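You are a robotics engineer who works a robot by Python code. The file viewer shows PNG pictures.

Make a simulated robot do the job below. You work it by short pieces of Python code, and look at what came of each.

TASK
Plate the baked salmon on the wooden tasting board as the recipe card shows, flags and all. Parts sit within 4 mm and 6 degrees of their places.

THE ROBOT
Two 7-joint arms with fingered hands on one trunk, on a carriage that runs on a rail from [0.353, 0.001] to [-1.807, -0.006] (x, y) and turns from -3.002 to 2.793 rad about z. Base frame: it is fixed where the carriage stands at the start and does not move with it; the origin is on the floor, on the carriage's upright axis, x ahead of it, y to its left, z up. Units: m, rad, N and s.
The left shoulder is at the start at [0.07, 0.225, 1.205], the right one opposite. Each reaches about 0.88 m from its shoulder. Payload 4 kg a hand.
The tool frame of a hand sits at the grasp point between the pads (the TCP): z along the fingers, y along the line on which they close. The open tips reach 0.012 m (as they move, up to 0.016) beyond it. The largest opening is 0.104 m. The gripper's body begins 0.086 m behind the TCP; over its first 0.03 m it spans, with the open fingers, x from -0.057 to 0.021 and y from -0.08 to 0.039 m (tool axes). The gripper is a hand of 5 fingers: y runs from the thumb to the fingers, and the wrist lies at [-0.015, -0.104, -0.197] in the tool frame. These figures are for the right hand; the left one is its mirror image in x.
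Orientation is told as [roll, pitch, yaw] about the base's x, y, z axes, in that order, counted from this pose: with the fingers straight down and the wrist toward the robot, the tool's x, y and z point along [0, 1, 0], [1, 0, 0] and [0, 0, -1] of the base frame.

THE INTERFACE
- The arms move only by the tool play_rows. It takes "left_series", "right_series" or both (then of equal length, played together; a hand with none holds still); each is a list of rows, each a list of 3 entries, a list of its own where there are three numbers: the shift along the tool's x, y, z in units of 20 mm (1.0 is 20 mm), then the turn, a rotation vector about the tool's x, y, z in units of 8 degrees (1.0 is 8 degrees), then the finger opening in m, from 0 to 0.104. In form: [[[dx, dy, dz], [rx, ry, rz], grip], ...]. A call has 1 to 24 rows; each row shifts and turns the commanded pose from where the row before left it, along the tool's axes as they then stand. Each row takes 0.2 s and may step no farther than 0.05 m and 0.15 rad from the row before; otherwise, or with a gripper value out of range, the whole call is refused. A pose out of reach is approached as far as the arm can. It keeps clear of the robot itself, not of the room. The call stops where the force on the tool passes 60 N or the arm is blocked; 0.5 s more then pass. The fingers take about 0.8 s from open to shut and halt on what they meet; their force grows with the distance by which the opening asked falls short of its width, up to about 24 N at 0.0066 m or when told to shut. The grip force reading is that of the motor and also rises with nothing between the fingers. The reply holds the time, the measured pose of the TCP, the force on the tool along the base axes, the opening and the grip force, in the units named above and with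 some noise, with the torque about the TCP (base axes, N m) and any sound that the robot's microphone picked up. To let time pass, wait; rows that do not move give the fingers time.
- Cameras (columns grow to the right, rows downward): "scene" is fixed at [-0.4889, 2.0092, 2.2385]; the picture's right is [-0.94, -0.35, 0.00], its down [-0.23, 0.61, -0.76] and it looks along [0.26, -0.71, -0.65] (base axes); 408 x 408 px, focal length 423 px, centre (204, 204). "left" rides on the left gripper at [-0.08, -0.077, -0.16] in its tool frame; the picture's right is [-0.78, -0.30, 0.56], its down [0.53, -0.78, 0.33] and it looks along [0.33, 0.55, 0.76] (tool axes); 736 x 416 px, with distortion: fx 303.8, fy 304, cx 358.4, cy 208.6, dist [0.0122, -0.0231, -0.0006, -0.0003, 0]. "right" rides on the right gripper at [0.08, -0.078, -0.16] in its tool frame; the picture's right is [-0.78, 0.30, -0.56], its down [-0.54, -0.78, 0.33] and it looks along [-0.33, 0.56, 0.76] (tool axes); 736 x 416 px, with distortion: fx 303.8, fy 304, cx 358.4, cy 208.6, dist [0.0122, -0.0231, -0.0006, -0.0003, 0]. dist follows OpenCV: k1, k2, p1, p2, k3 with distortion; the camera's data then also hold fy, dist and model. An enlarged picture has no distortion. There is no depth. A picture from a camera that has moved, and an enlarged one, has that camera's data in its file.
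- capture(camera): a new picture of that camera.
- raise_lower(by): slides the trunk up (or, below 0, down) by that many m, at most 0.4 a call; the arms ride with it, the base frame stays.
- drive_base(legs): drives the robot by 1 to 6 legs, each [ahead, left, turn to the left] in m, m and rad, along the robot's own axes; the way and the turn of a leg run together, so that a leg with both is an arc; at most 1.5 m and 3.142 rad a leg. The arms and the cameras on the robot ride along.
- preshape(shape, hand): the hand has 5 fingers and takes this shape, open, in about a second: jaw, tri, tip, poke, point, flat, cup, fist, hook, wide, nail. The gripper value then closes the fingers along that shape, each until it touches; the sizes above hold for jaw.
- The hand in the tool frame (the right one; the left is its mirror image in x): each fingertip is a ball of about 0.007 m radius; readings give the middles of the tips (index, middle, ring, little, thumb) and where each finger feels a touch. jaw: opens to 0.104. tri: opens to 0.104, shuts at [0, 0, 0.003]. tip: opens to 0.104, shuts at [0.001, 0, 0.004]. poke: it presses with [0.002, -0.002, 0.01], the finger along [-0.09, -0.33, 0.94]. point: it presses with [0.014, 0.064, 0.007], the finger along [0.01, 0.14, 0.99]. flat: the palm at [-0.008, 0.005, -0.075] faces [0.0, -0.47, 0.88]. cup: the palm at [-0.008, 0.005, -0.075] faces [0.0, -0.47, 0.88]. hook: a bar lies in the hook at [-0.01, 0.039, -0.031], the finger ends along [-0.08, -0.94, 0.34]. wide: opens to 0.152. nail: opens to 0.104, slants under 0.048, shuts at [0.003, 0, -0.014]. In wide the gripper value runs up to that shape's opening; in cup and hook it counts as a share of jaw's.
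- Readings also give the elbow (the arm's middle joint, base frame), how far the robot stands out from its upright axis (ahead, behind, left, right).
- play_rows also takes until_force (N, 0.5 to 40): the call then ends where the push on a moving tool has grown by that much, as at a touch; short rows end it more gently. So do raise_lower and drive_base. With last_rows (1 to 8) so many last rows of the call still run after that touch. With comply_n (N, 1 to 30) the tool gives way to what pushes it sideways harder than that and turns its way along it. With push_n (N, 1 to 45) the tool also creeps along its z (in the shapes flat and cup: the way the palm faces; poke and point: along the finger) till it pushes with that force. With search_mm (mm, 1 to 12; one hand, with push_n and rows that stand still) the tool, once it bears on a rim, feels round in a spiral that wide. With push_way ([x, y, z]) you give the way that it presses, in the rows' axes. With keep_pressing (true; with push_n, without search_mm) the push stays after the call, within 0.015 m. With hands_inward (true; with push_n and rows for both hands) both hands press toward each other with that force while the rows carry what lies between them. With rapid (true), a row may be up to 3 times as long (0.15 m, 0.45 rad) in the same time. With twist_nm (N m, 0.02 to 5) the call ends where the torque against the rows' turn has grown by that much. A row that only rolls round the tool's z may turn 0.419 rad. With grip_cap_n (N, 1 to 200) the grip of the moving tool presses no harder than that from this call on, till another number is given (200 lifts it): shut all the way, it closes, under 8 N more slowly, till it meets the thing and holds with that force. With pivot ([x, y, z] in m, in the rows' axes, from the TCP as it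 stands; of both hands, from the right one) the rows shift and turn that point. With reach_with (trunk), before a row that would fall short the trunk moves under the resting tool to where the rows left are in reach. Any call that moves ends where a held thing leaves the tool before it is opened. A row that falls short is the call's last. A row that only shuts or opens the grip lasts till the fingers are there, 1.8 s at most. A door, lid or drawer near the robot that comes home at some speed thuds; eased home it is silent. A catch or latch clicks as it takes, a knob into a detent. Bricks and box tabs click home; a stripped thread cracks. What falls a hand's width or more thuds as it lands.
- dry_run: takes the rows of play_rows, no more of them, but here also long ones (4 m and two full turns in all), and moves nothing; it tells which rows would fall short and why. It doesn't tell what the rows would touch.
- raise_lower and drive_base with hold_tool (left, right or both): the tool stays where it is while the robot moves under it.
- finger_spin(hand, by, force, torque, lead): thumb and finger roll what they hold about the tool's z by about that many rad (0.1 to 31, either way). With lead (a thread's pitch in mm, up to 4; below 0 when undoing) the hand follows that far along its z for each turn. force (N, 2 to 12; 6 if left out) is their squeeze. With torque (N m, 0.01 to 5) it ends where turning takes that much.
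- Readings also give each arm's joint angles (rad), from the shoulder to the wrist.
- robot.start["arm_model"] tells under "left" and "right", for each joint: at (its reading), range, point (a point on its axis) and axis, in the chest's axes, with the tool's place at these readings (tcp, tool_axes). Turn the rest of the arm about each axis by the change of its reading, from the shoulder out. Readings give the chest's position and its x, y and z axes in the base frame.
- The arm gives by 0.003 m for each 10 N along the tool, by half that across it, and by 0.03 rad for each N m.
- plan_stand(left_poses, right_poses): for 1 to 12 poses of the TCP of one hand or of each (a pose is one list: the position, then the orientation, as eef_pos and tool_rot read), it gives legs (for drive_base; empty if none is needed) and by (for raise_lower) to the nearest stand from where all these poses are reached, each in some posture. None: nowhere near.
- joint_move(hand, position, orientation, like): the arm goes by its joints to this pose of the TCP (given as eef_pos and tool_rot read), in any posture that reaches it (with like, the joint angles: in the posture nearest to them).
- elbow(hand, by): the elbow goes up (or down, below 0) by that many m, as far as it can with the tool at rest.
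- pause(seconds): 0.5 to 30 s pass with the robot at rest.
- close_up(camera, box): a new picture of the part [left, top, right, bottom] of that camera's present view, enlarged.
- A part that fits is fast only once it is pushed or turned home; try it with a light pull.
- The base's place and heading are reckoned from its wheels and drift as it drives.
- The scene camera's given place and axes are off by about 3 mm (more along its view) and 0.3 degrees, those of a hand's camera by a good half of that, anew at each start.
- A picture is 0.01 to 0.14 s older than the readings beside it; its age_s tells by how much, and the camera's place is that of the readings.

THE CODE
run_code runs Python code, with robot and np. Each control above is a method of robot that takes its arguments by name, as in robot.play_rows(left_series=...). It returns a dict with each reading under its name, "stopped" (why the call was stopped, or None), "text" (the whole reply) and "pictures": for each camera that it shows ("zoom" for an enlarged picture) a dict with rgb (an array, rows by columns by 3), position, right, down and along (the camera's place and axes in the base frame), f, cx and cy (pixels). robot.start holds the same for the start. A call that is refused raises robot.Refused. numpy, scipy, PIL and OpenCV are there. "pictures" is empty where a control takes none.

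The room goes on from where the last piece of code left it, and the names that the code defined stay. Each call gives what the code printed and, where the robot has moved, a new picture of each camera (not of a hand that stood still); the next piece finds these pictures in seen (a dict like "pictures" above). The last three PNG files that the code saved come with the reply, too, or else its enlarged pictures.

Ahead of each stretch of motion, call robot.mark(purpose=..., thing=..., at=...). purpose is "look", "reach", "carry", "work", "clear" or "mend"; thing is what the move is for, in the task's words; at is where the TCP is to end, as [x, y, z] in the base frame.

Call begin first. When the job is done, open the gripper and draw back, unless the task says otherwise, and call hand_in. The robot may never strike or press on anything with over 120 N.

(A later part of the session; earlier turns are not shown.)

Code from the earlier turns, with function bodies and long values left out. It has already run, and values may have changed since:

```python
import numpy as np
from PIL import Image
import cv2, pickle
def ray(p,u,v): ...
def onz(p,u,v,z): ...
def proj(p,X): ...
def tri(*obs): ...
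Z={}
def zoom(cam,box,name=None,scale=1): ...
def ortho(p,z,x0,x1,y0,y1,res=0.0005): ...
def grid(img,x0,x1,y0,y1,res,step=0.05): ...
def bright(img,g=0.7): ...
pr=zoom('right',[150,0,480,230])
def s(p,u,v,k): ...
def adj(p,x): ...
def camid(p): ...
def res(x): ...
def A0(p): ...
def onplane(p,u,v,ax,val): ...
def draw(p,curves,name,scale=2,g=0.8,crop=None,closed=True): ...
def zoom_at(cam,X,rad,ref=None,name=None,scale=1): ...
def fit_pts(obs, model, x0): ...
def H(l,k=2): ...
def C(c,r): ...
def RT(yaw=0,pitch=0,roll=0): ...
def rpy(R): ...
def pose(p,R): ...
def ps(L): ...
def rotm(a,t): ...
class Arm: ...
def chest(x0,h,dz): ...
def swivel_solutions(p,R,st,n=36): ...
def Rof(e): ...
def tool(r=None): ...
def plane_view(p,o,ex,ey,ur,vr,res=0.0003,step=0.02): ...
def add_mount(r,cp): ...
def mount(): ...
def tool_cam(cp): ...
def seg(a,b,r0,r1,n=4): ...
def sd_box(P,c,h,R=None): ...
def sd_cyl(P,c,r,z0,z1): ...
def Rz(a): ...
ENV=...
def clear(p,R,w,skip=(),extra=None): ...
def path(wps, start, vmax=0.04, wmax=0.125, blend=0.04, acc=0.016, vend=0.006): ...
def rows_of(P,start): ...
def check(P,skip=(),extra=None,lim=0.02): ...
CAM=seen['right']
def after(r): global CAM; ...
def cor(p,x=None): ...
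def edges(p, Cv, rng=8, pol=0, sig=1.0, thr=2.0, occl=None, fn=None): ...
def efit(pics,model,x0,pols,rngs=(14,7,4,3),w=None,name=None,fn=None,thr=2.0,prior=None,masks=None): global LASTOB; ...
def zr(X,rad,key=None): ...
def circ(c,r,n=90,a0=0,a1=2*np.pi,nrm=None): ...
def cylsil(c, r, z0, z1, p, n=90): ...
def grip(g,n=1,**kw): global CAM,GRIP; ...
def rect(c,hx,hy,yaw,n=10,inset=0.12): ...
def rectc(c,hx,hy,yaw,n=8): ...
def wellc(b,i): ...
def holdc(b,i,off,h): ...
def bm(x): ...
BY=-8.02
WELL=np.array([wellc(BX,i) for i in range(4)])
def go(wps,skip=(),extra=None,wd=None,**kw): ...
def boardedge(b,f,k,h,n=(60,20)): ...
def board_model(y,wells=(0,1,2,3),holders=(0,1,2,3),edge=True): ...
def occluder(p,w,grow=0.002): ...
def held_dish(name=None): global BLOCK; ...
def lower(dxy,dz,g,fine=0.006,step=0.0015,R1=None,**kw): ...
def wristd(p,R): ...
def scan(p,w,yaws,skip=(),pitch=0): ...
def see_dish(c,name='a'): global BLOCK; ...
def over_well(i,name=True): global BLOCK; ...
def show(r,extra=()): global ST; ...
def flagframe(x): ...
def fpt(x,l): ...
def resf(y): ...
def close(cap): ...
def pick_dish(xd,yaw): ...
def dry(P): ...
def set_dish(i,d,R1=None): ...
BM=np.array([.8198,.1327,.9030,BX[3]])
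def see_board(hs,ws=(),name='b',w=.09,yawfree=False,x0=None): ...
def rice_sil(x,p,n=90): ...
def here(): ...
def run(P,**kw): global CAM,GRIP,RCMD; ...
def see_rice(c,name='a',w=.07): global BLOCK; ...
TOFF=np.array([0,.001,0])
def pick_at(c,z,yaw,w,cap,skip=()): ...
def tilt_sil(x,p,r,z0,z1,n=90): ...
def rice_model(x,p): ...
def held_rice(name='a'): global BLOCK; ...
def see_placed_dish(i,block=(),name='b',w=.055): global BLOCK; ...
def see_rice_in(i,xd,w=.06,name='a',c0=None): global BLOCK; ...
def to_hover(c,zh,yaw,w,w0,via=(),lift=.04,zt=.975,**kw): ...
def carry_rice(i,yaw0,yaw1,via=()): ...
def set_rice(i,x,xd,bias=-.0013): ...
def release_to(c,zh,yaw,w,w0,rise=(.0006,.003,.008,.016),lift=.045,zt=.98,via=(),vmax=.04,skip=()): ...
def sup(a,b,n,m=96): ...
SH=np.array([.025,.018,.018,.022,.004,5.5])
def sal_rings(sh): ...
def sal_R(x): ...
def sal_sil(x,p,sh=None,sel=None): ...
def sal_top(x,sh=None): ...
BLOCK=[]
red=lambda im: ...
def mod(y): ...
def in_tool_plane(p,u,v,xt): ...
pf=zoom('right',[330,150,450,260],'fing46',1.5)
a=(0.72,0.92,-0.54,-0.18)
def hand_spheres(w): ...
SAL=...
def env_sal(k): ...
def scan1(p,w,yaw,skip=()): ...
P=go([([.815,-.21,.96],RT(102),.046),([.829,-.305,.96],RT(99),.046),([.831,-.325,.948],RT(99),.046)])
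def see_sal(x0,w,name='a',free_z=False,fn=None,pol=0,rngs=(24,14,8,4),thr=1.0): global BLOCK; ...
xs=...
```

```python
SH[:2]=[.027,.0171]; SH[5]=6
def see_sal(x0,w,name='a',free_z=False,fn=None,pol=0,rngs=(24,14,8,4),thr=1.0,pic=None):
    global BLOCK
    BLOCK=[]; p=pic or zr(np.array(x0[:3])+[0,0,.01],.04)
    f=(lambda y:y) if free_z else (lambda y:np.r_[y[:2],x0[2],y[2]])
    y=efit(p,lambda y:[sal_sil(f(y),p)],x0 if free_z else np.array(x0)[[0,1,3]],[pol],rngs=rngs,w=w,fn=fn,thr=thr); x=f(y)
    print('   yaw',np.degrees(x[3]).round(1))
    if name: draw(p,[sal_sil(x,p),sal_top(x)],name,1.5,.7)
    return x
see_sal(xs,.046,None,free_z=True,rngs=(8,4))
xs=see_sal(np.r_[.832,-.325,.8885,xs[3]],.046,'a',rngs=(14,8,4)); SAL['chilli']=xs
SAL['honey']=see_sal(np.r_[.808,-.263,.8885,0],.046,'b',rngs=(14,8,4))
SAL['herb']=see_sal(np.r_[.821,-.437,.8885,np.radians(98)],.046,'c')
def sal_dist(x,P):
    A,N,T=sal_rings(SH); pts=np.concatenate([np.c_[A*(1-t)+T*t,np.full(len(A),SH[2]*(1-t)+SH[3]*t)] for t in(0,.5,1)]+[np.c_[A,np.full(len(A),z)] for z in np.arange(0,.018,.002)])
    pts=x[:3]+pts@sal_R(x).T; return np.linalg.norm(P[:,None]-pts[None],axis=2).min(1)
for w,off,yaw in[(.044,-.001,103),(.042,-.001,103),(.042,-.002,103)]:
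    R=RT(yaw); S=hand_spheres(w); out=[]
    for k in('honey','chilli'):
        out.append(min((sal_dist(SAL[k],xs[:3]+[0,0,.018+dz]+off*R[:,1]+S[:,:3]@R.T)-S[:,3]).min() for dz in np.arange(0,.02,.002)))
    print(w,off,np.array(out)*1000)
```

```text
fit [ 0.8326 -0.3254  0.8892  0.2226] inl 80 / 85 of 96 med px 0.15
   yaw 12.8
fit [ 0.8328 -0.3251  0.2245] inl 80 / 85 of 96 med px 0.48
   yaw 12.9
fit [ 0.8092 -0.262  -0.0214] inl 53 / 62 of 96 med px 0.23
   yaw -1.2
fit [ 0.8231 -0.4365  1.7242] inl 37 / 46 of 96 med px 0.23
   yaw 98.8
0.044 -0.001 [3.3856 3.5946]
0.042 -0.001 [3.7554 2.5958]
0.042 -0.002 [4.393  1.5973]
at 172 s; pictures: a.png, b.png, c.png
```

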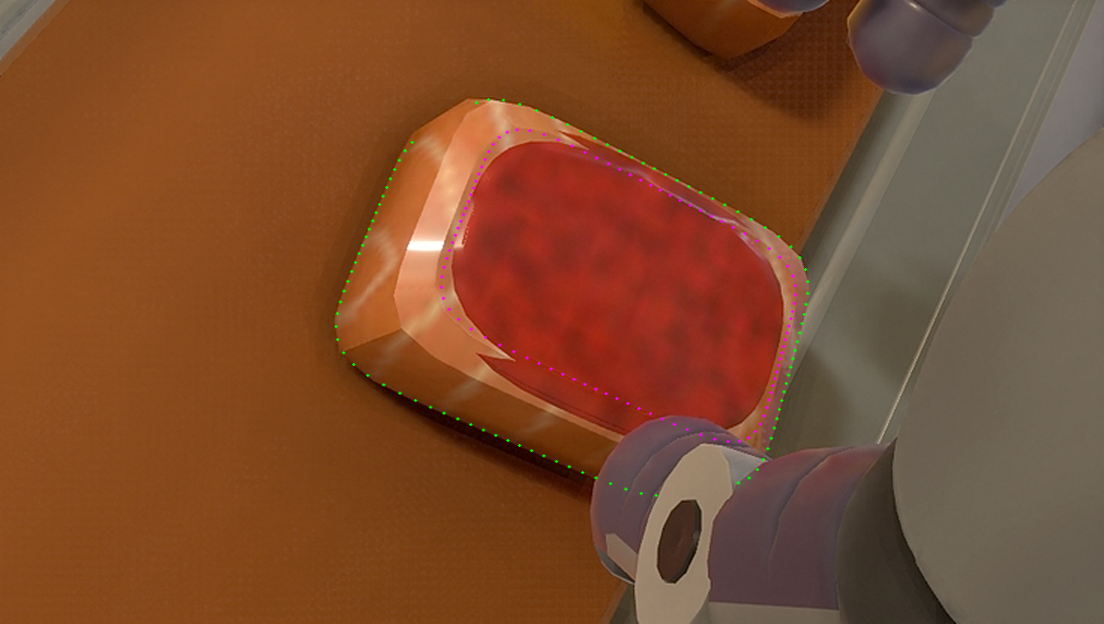

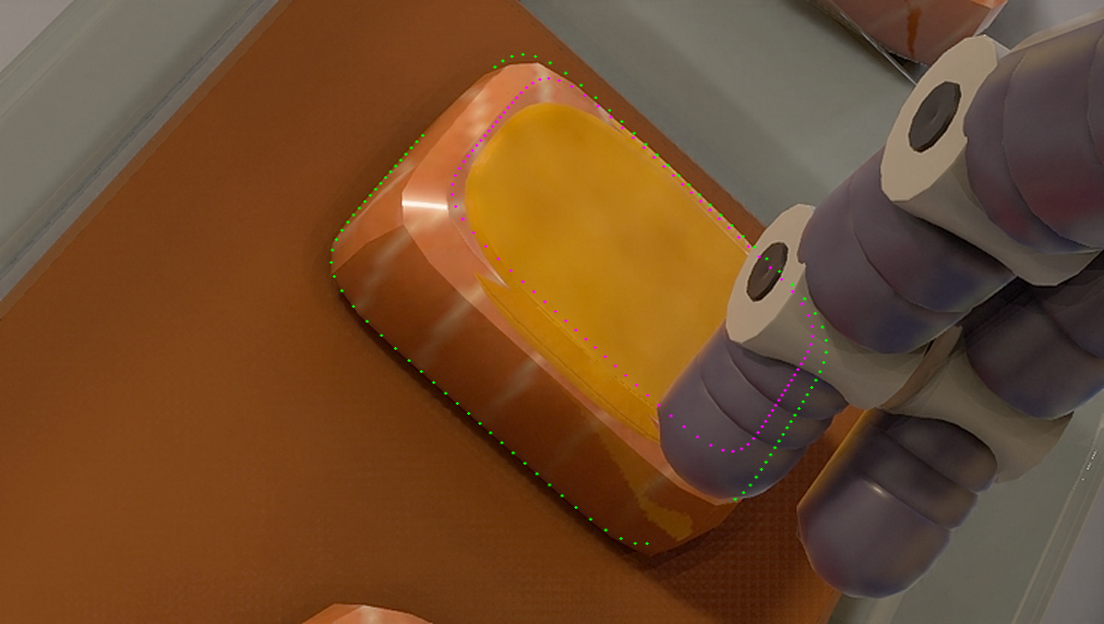

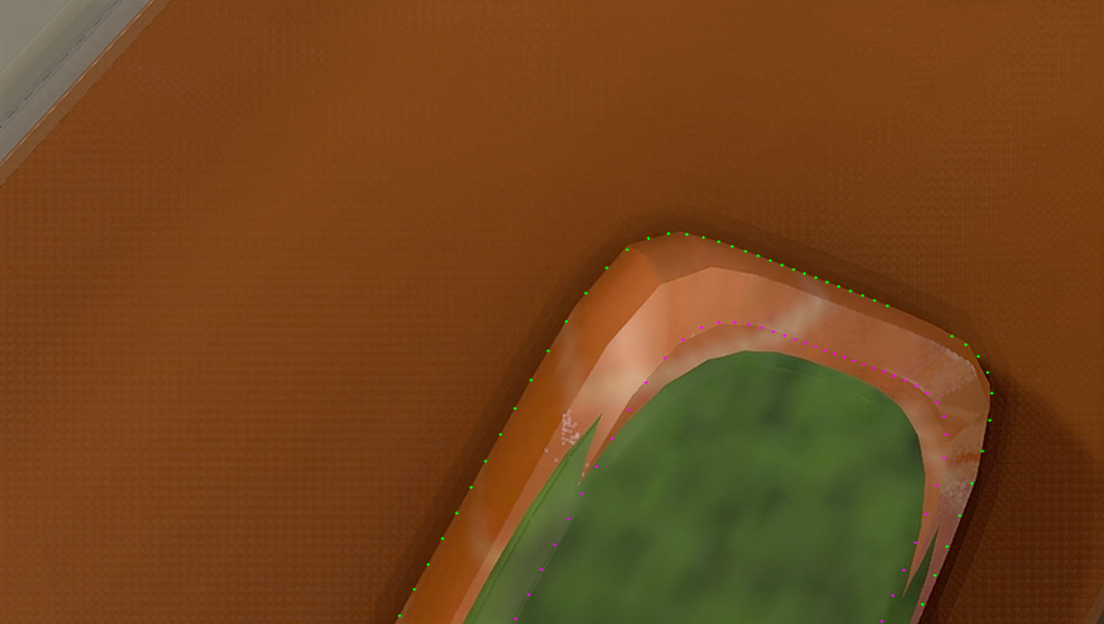

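```python
def pick_at(c,z,yaw,w,cap,skip=(),off=0.0,pitch=0):
    R=RT(yaw,pitch); q=np.array([c[0],c[1],z])-R@TOFF+off*R[:,1]; p0=here()[0]
    P=go([([q[0],q[1],min(z+.02,(z+2*p0[2])/3)],R,w),(q,R,w)],vmax=.010,acc=.006,vend=.003,blend=.005,skip=skip)
    P=[(a,b,w) for a,b,g in P]
    if not dry(P): return False
    r=run(P)
    if r['stopped'] or r['right_force'][2]>3: return False
    r=close(cap); return r['right_grip_force']>.7*cap and 'right_touch' in r['text']
def held_sal(rel,name='a',w=.03,dz=.017,rngs=(20,12,7,4)):
    global BLOCK
    BLOCK=[]; tp,R=tool_cam(CAM); p=zr(tp+[0,0,-.006],.036); c=tp+R@[0,-.001,dz]; yaw=np.arctan2(R[1,1],R[0,1])+np.radians(rel)
    x=efit(p,lambda y:[sal_sil(y,p)],[*c,yaw,0,0],[0],w=w,rngs=rngs,thr=1.0,prior=[.002,.002,.001,.05,.01,.01])
    if name: draw(p,[sal_sil(x,p),sal_top(x)],name,1.5,.7)
    print('salmon in tool',R.T@(x[:3]-tp),'yaw',np.degrees(x[3]).round(1),'rel',np.degrees(x[3]-np.arctan2(R[1,1],R[0,1])).round(1),'tilt',np.degrees(x[4:]).round(1)); return x
def sal_block(x): return [(x[:2]+t*Rz(np.degrees(x[3]))[:2,0],.02,.019,x[2],x[2]+.022) for t in(-.011,0,.011)]
salS=lambda rel:np.array([[*(Rz(90-rel)[:2,:2]@[a,b]),.009,.008] for a in(-.02,0,.02) for b in(-.01,.01)])
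def carry_sal(k,i,yaw0,rel,via=(),lift=.055):
    robot.mark(purpose='carry',thing=k+' salmon',at=[*WELL[i][:2],0.938])
    p0=here()[0]; q=wellc(BM,i); yaw1=BY+90-abs(rel)
    P=go([(p0+[0,0,lift],RT(yaw0),0)]+list(via)+[([q[0],q[1],.985],RT(yaw1),0),([q[0],q[1],.958],RT(yaw1),0)],extra=salS(rel),wd=.03 if rel else .05,vmax=.035,acc=.012,wmax=.14)
    if dry(P): r=run(P); return True
xs=SAL['chilli']
if pick_at(xs,.906,102.8,.043,4,off=-.0005):
    del ENV['S_chilli']; x=held_sal(-90,'c')
    if carry_sal('chilli',3,102.8,90,[([.83,-.2,.99],RT(45),0)]):
        x=held_sal(90); xd=see_placed_dish(3,sal_block(x),w=.03); print('dish - salmon',xd-x[:3])
```

```text
6 rows; near: {'table': (10, 5), 'tr_far': (14, 5), 'liner': (6, 5), 'S_honey': (0, 5), 'S_chilli': (1, 4)}
every row is in reach | wrist 0.496..0.520
t 173.9 stop None pos [0.8319, -0.3267, 0.9066] rpy [  0.2   0.  102.8] F [0.0, 0.3, 0.3] w 0.0428 gf 0.1 elbow [0.5723, -0.4378, 1.2161]
   err mm [ 0.3 -1.4  0.2] deg [ 0.1   0.28 -0.05]
t 175.1 stop None pos [0.8319, -0.3267, 0.9069] rpy [  0.2   0.  102.8] F [-0.6, 0.6, 0.0] w 0.0321 gf 3.9 elbow [0.5686, -0.4397, 1.2199]
    right_mean force: [0.02, 0.01, 0.04]
    right_fingertips: [[0.0087, 0.0217, 0.0036], [-0.0095, 0.0233, 0.0048], [-0.0255, -0.007, -0.0579], [-0.0359, -0.0086, -0.0652], [-0.0002, -0.0252, 0.0033]]
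    right_touch: [[0.0091, 0.0156, 0.0042], [-0.009, 0.0168, 0.004], -, -, [0.0002, -0.0187, 0.0031]]
fit [ 0.8343 -0.3289  0.8888  0.2553  0.0044  0.0016] inl 53 / 57 of 96 med px 0.21
salmon in tool [-0.0008 -0.0012  0.0178] yaw 14.6 rel -88.1 tilt [0.3 0.1]
20 rows; near: {'table': (11, 0), 'W4': (19, 19), 'tr_far': (0, 0), 'liner': (7, 0), 'S_honey': (10, 0)}
every row is in reach | wrist 0.268..0.517
t 179.6 stop None pos [0.7958, -0.0289, 0.9578] rpy [-0.1  0.  -7.7] F [0.4, 0.4, -0.4] w 0.0322 gf 4.2 elbow [0.4814, -0.2561, 1.0696]
    right_touch: [[0.0081, 0.0169, 0.0032], [-0.0095, 0.0167, 0.0035], -, -, [0.0001, -0.0194, 0.0043]]
   err mm [-0.8  1.3 -0.6] deg [-0.24  0.    0.3 ]
fit [ 0.7946 -0.0299  0.9392  1.4718 -0.0037  0.0041] inl 51 / 60 of 96 med px 0.38
salmon in tool [-0.0006 -0.0012  0.0182] yaw 84.3 rel 92.0 tilt [-0.2  0.2]
fit [ 0.7973 -0.0317  0.921 ] inl 71 / 71 of 120 med px 0.00
dish - salmon [ 0.0027 -0.0019 -0.0183]
at 180 s; pictures: scene, right, c.png, a.png, b.png
```

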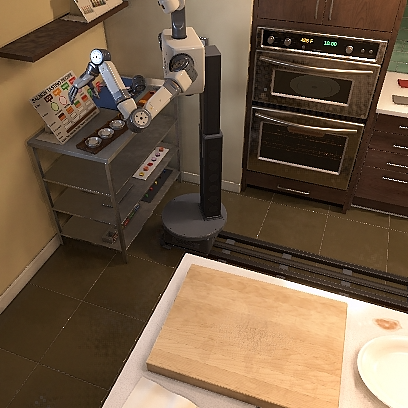

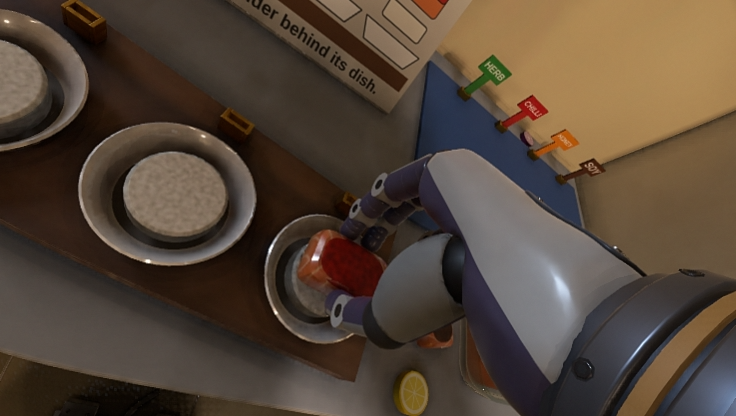

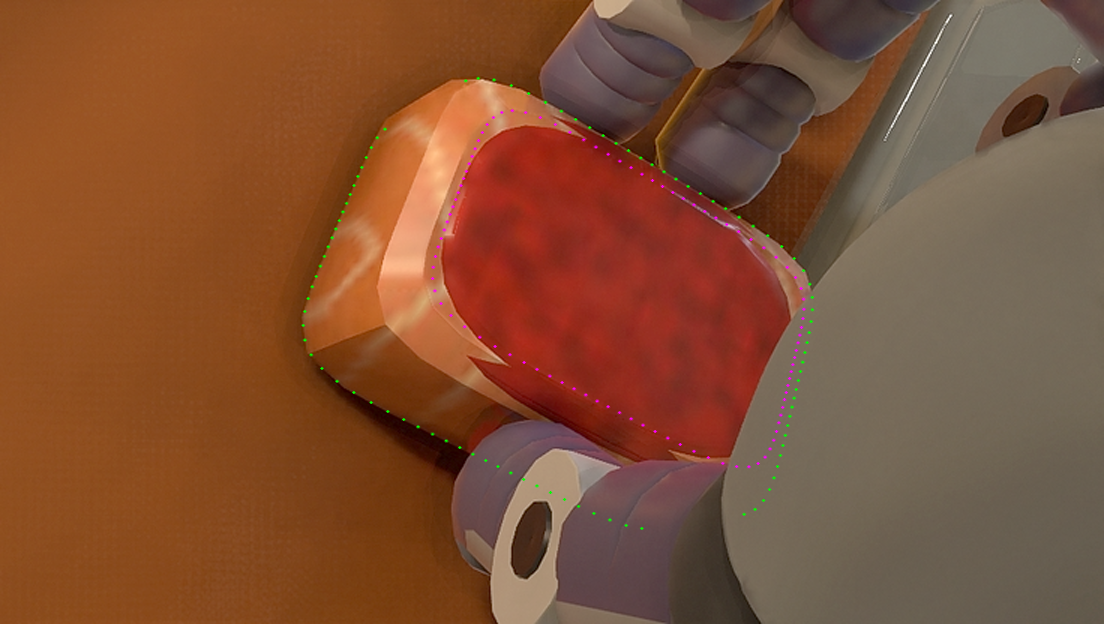

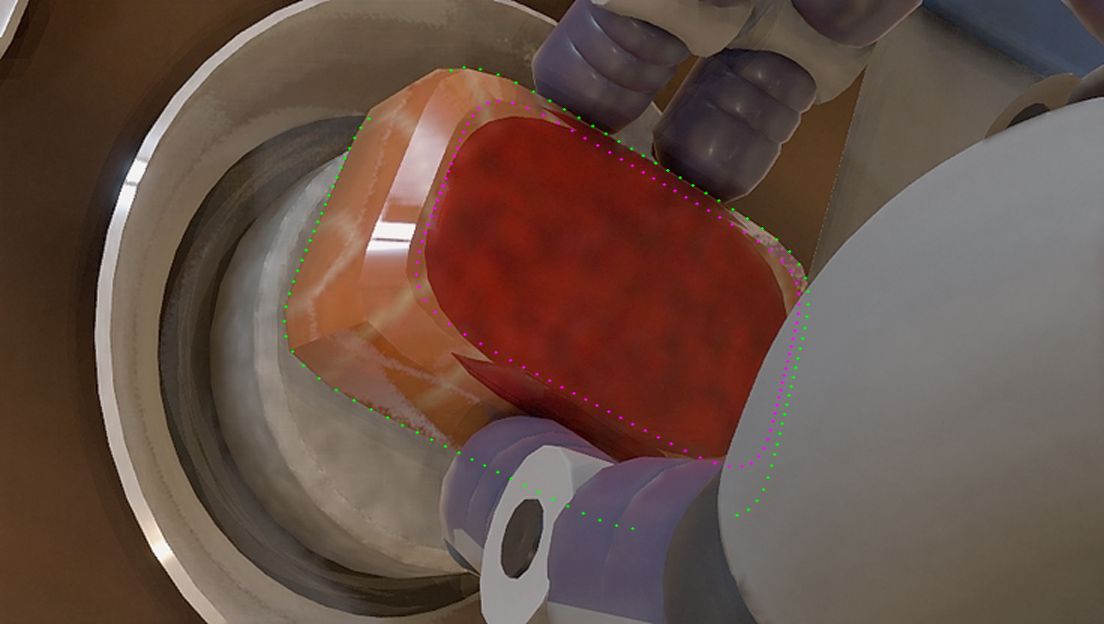

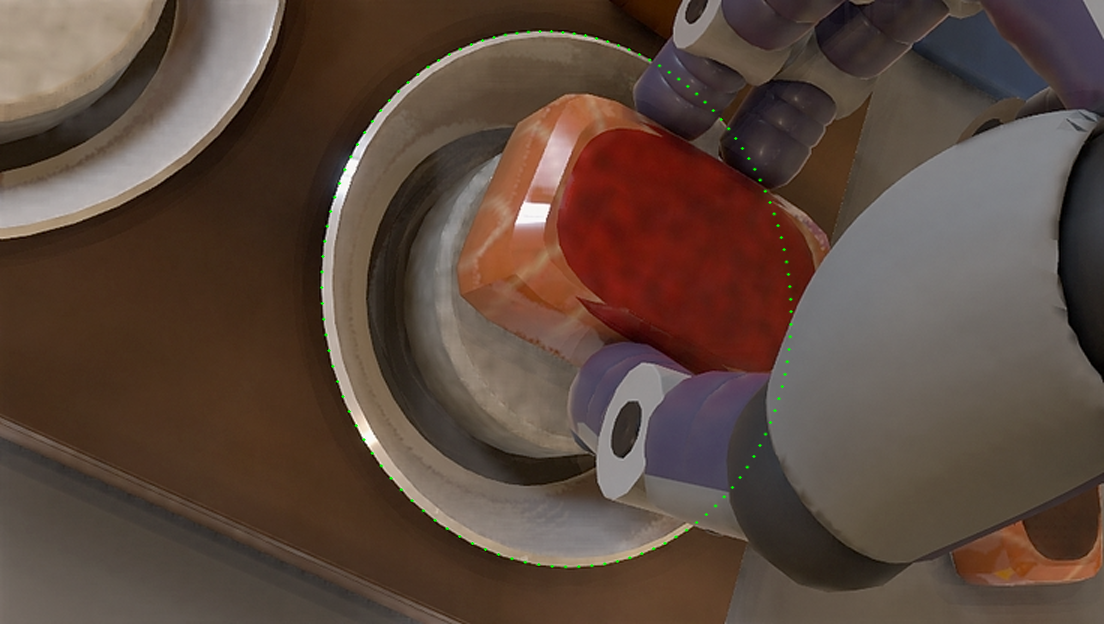

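```python
def see_rice_under(xd,block,w,name='a'):
    global BLOCK
    BLOCK=list(block); zb=xd[2]-.0184; p=zr([xd[0],xd[1],zb+.01],.04)
    y=efit(p,lambda y:[cylsil(y,.0278,zb+.001,zb+.015,p)],xd[:2],[1],w=w,rngs=(16,10,6,4),thr=.8); x=np.r_[y,zb]
    if name: draw(p,rice_model(np.r_[x,0,0],p),name,scale=1.5,g=.6)
    print('rice - dish',(x-xd)[:2]); return x
def dish_blocks(): return [(wellc(BM,j)[:2],.036,.047,.9,.923) for j in range(4)]
def see_board(hs,name='b',w=.09,block=()):
    global BLOCK
    BLOCK=dish_blocks()+list(block)
    pics=[zr(holdc(BM,j,.07,.016),.035) for j in hs if (lambda u:15<u[0]<720 and 15<u[1]<400)(proj(CAM,holdc(BM,j,.07,.016)))]
    tp=here()[0]; pics.append(zr([tp[0],tp[1],.903],.11))
    mod=lambda y:board_model([*y,BM[3]],(),hs)
    xb=efit(pics,mod,BM[:3],[1]*len(hs)+[0],w=w,rngs=(7,5,4,3),thr=1.0,prior=[.0007]*3)
    if name: Image.fromarray(np.concatenate([draw(p,mod(xb),None,scale=1) for p in pics],0)).save(name+'.png')
    return np.r_[xb,BM[3]]
xr=see_rice_under(xd,sal_block(x),.03); b=see_board([1,2],w=.03,block=sal_block(x)); print('dish - well',xd-wellc(b,3))
```

```text
fit [ 0.7973 -0.0338] inl 34 / 36 of 90 med px 0.24
rice - dish [-0.    -0.002]
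fit [0.8195 0.1321 0.9023] inl 120 / 147 of 768 med px 0.39
dish - well [ 0.0008 -0.0004  0.0186]
at 180 s; pictures: a.png, b.png
```

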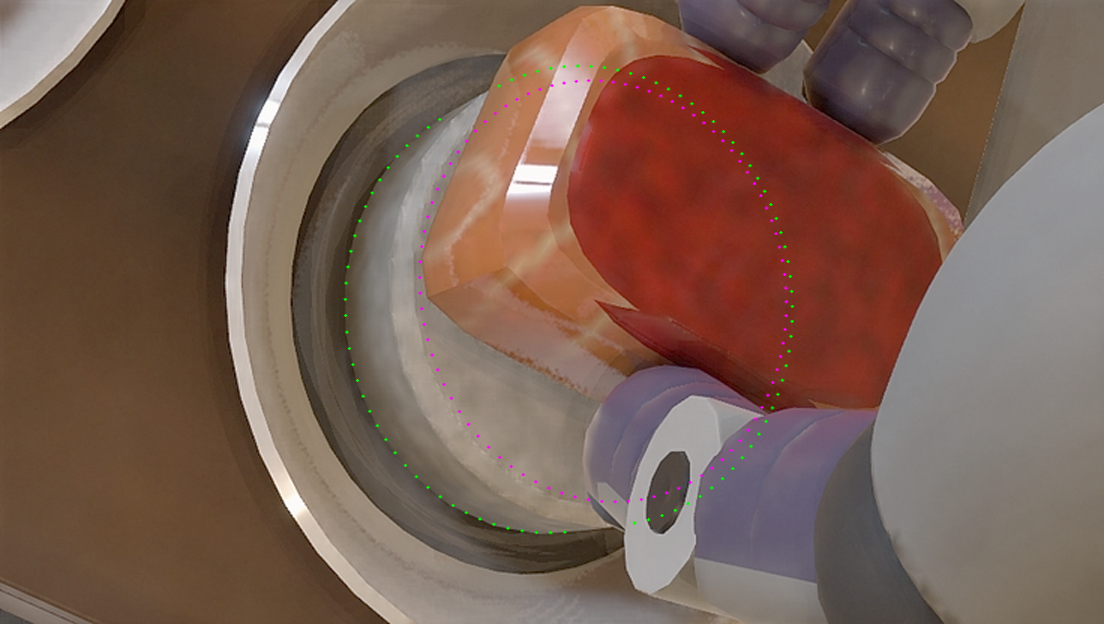

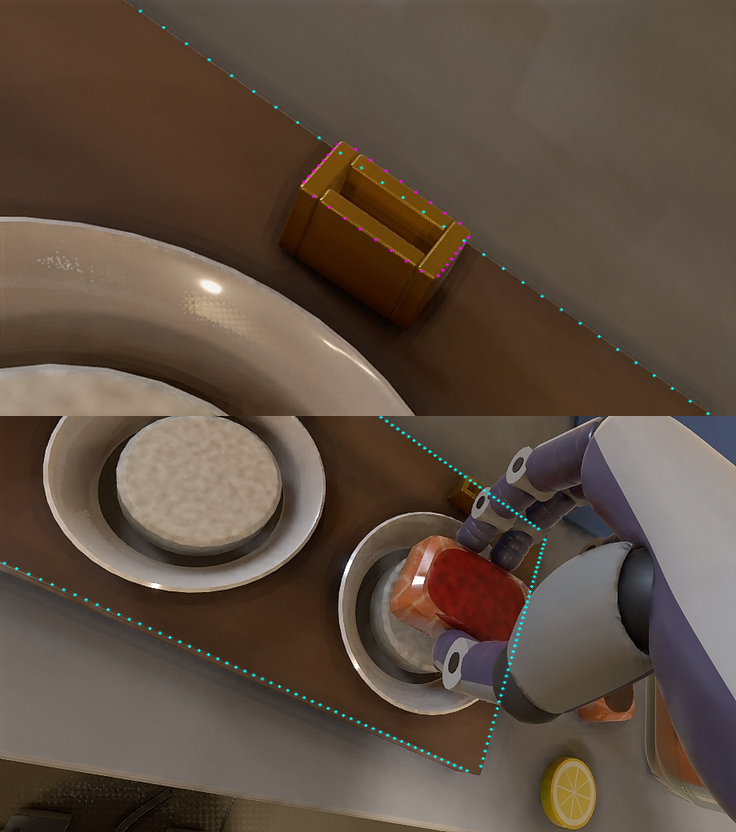

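```python
AIM={3:np.array([-.0004,-.0008]),2:np.array([-.0003,-.0005]),1:np.array([-.001,.0003]),0:np.array([-.0005,-.0006])}
def set_sal(i,x,xd,rel,w):
    R=here()[1]; dxy=xd[:2]+AIM[i]-x[:2]; dyaw=(BY+90-np.degrees(x[3])+90)%180-90
    r=lower(dxy,xd[2]-.001-x[2]-.002,0,R1=Rz(dyaw)@R,fine=.005,step=.00125,until_force=2.0)
    x=held_sal(rel,'a',w=w); xd=see_placed_dish(i,sal_block(x),w=w); e=x[:2]-xd[:2]-AIM[i]; ey=(np.degrees(x[3])-BY)%180-90
    print('off aim mm',(e*1000).round(1),'yaw err',round(ey,1),'bottom - rim',x[2]-xd[2]); return x,xd,e,ey
x,xd,e,ey=set_sal(3,x,xd,90,.03)
```

```text
t 181.6 stop stopped in row 7 (right hand): the force on the tool changed by as much as  pos [0.7979, -0.0326, 0.9382] rpy [ -0.2  -0.1 -10.2] F [0.4, -0.3, -0.3] w 0.0323 gf 3.8 elbow [0.4871, -0.2668, 1.0681]
    right_touch: [[0.0083, 0.0159, 0.0048], [-0.0093, 0.0175, 0.0035], -, -, [0.0001, -0.0196, 0.0032]]
   err mm [0.7 0.1 3.4] deg [-0.27  0.01  0.16]
fit [ 0.7976 -0.0323  0.9216  1.4245 -0.0025 -0.0002] inl 53 / 60 of 96 med px 0.28
salmon in tool [-0.0004 -0.0012  0.0179] yaw 81.6 rel 91.7 tilt [-0.1 -0. ]
fit [ 0.7979 -0.0316  0.9215] inl 71 / 71 of 120 med px 0.01
off aim mm [0.  0.2] yaw err -0.4 bottom - rim 0.00010354812823798465
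at 182 s; pictures: scene, right, a.png, b.png
```

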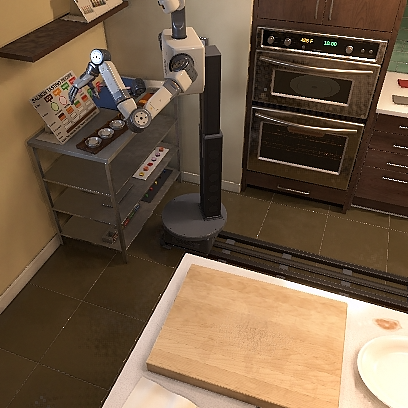

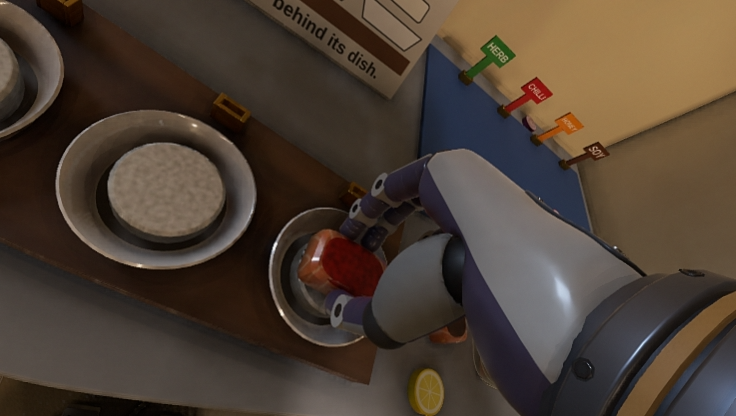

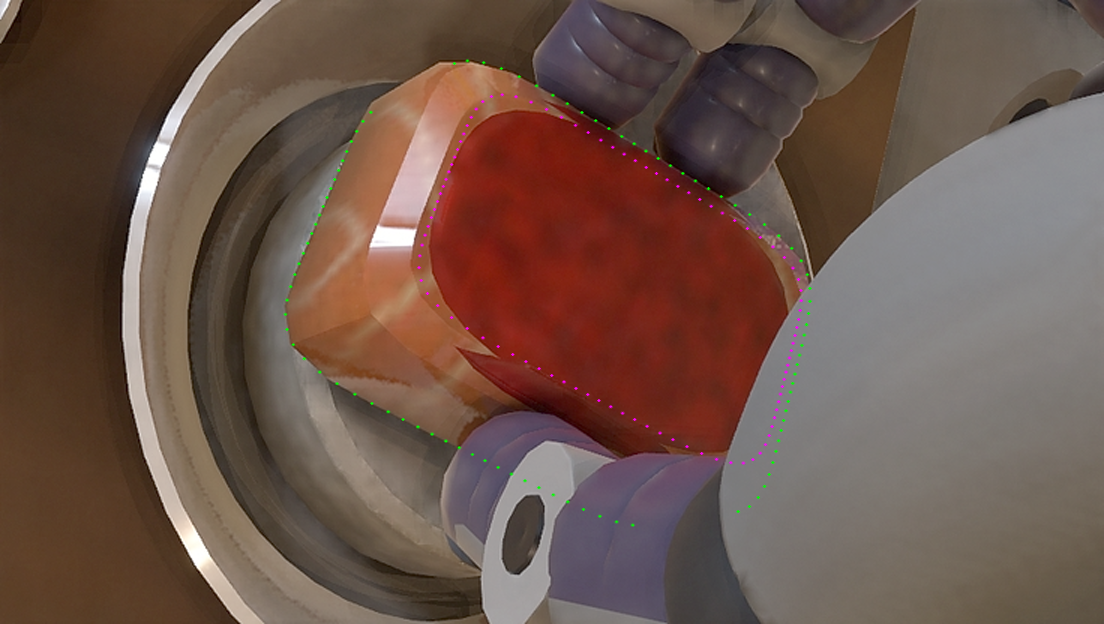

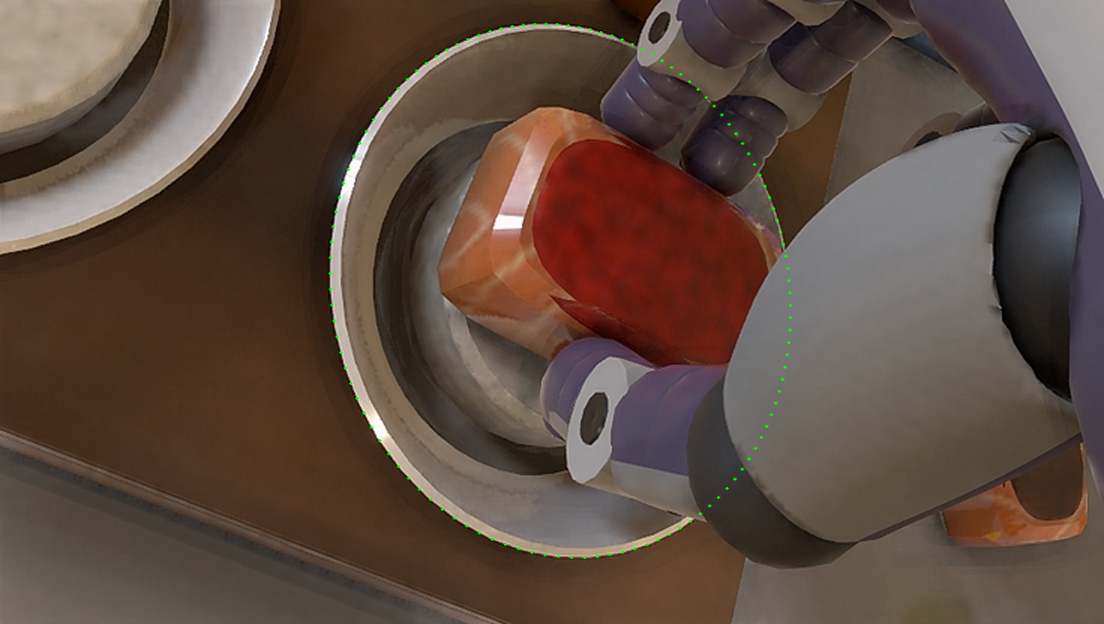

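```python
def free_sal(k,i,rel,w):
    robot.mark(purpose='clear',thing=k+' salmon',at=[*WELL[i][:2],0.985]); grip(w)
    x=held_sal(rel,'c',w=w); xd=see_placed_dish(i,sal_block(x),w=w,name=None); print('released: salmon - dish mm',((x[:2]-xd[:2])*1000).round(1),'yaw err',round((np.degrees(x[3])-BY)%180-90,1))
    ENV['P%d'%i]=('box',(*wellc(BM,i)[:2],.932),(.017,.027,.011),Rz(BY)); SREL[i]=x[:2]-xd[:2]
SREL={}
free_sal('chilli',3,90,.046)
c=SAL['honey']; env_sal('honey')
robot.mark(purpose='reach',thing='honey salmon',at=[c[0],c[1],.906])
r=to_hover(c+[0,-.002,0,0],.948,-91,.046,.046,lift=.04,zt=.98,wmax=.14)
if r: xs=see_sal(np.r_[c[:2],.889,c[3]],.046); draw(zr([.806,-.215,.915],.06,'trl'),[np.c_[np.linspace(.77,.84,30),np.full(30,-.213),np.full(30,.918)]],'b',1.5,.6)
```

```text
t 182.9 stop None pos [0.798, -0.0325, 0.938] rpy [ -0.2  -0.1 -10.2] F [-0.4, 1.0, 0.1] w 0.0462 gf 0.1 elbow [0.4871, -0.2668, 1.0681]
    right_mean force: [-0.1, 0.01, -0.01]
    right_fingertips: [[0.0092, 0.0304, 0.0033], [-0.0092, 0.0302, 0.0042], [-0.0251, -0.0068, -0.0555], [-0.0365, -0.008, -0.0619], [0.0008, -0.0312, 0.0031]]
fit [ 0.7976 -0.0322  0.9215  1.4236 -0.0023  0.0013] inl 60 / 68 of 96 med px 0.29
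salmon in tool [-0.0004 -0.0012  0.0178] yaw 81.6 rel 91.7 tilt [-0.1  0.1]
fit [ 0.7979 -0.0316  0.9215] inl 66 / 66 of 120 med px 0.01
released: salmon - dish mm [-0.3 -0.6] yaw err -0.4
15 rows; near: {'W4': (15, 0), 'P3': (4, 0)}
every row is in reach | wrist 0.285..0.355
t 186.2 stop None pos [0.8095, -0.2632, 0.9496] rpy [  0.3   0.  -90.8] F [0.5, -0.7, 0.1] w 0.046 gf 0.1 elbow [0.491, -0.1969, 1.0529]
   err mm [-0.8  1.4  1.5] deg [ 0.14 -0.24  0.11]
fit [ 0.8088 -0.2629 -0.0157] inl 68 / 86 of 96 med px 0.47
   yaw -0.9
at 186 s; pictures: scene, right, c.png, a.png, b.png
```

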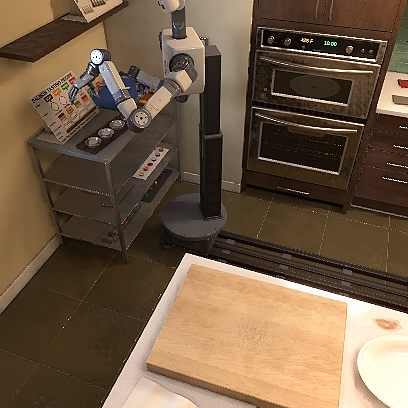

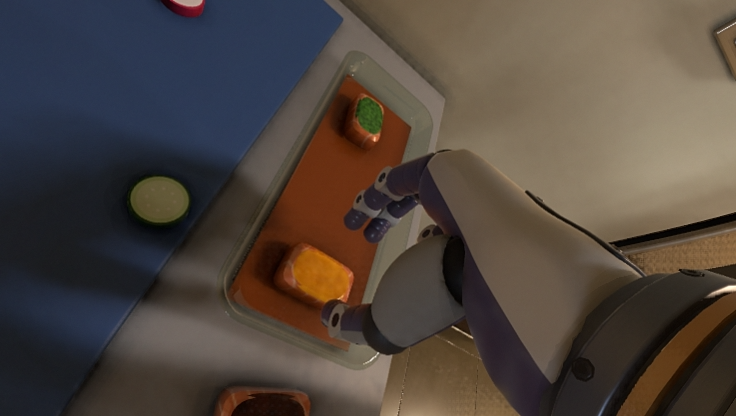

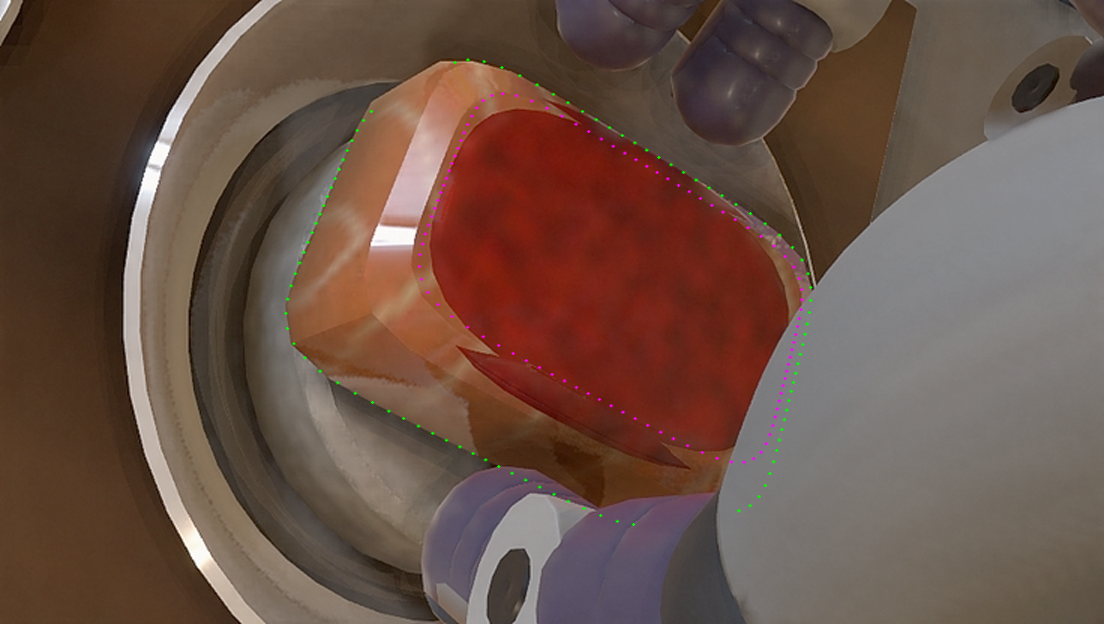

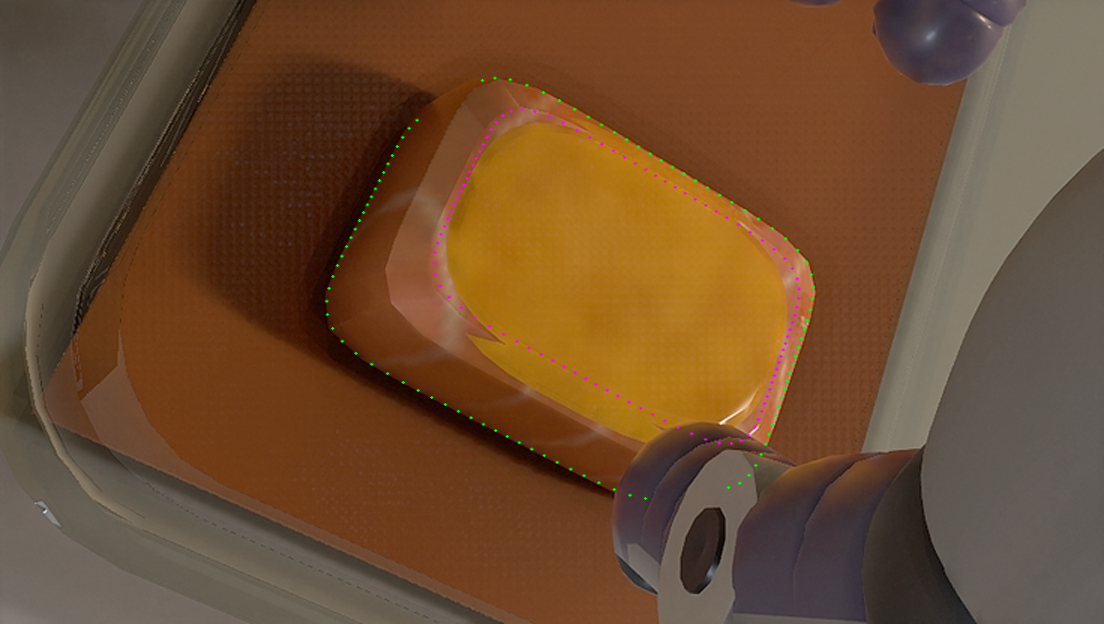

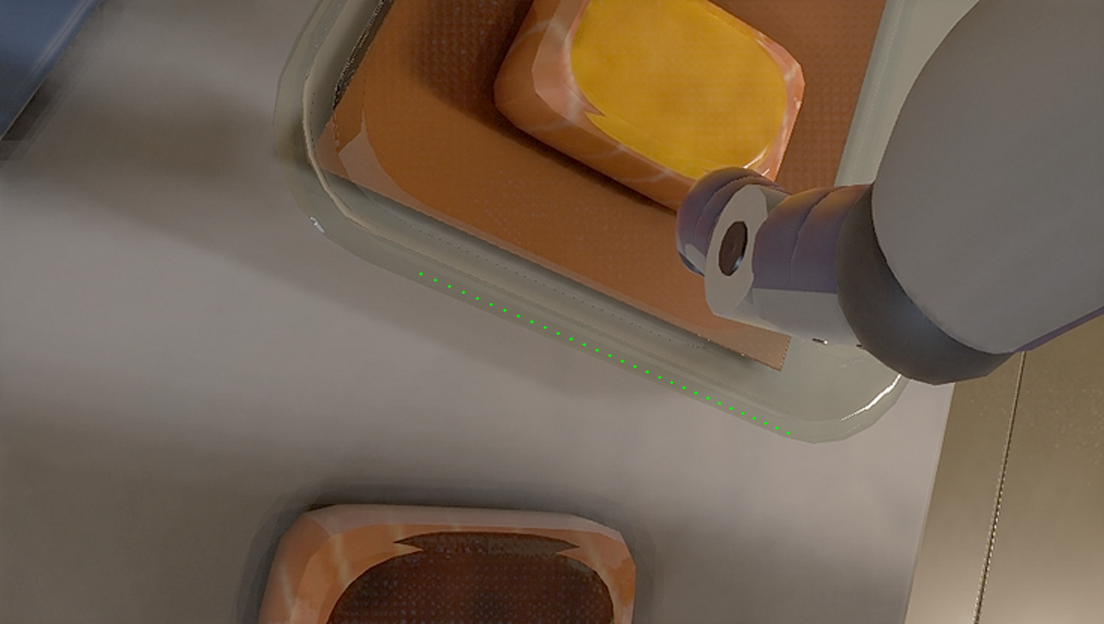

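```python
zr([.921,-.259,.895],.025,'cuc_h'); zr([.823,-.437,.9],.04,'herb_h')
if pick_at(xs,.9065,-90.9,.043,4,off=.0015):
    del ENV['S_honey']; x=held_sal(90,'c')
    if carry_sal('honey',1,-90.9,90,[([.83,-.1,.995],RT(-50),0)],lift=.06):
        x=held_sal(90); xd=see_placed_dish(1,sal_block(x),w=.03); print('dish - salmon',xd-x[:3])
```

```text
6 rows; near: {'table': (10, 5), 'tr_left': (2, 5), 'liner': (6, 5), 'S_honey': (3, 4)}
every row is in reach | wrist 0.355..0.384
t 187.7 stop None pos [0.81, -0.2643, 0.9056] rpy [  0.4  -0.1 -90.8] F [0.3, -0.2, -0.1] w 0.0426 gf 0.0 elbow [0.4789, -0.1907, 1.0556]
   err mm [ 0.6  0.9 -0.6] deg [-0.03 -0.29 -0.08]
t 189.1 stop None pos [0.8099, -0.2644, 0.9058] rpy [  0.4   0.  -90.8] F [-0.4, 0.3, -0.5] w 0.0316 gf 4.3 elbow [0.4789, -0.1907, 1.0556]
    right_mean force: [-0.19, -0.04, 0.14]
    right_fingertips: [[0.0086, 0.0229, 0.0039], [-0.0097, 0.0225, 0.0037], [-0.0252, -0.0073, -0.0592], [-0.0367, -0.0084, -0.0643], [-0.0002, -0.0255, 0.0026]]
    right_touch: [[0.0088, 0.0178, 0.0038], [-0.0086, 0.0174, 0.0045], -, -, [0.0008, -0.0185, 0.0022]]
fit [ 0.8095 -0.2617  0.8881 -0.0036 -0.0013  0.0028] inl 54 / 60 of 96 med px 0.22
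salmon in tool [ 0.0001 -0.0009  0.0179] yaw -0.2 rel 90.8 tilt [-0.1  0.2]
19 rows; near: {'table': (11, 0), 'W2': (19, 18), 'tr_left': (8, 0), 'liner': (7, 0)}
every row is in reach | wrist 0.314..0.446
t 193.4 stop None pos [0.8275, 0.1864, 0.9564] rpy [-0.1 -0.2 -8.1] F [0.4, -0.4, 1.0] w 0.0309 gf 4.1 elbow [0.5901, -0.0905, 1.0564]
    right_touch: [[0.009, 0.0164, 0.0047], [-0.0085, 0.0175, 0.0035], -, -, [0.0008, -0.0187, 0.003]]
   err mm [ 0.4 -0.8  0.3] deg [-0.07 -0.2  -0.  ]
fit [ 0.8268  0.1865  0.9405  1.4568 -0.0035  0.0126] inl 53 / 60 of 96 med px 0.26
salmon in tool [ 0.0001 -0.0012  0.0179] yaw 83.5 rel 91.5 tilt [-0.2  0.7]
fit [0.8272 0.1869 0.9229] inl 74 / 74 of 120 med px 0.00
dish - salmon [ 0.0004  0.0003 -0.0176]
at 193 s; pictures: scene, right, c.png, a.png, b.png
```

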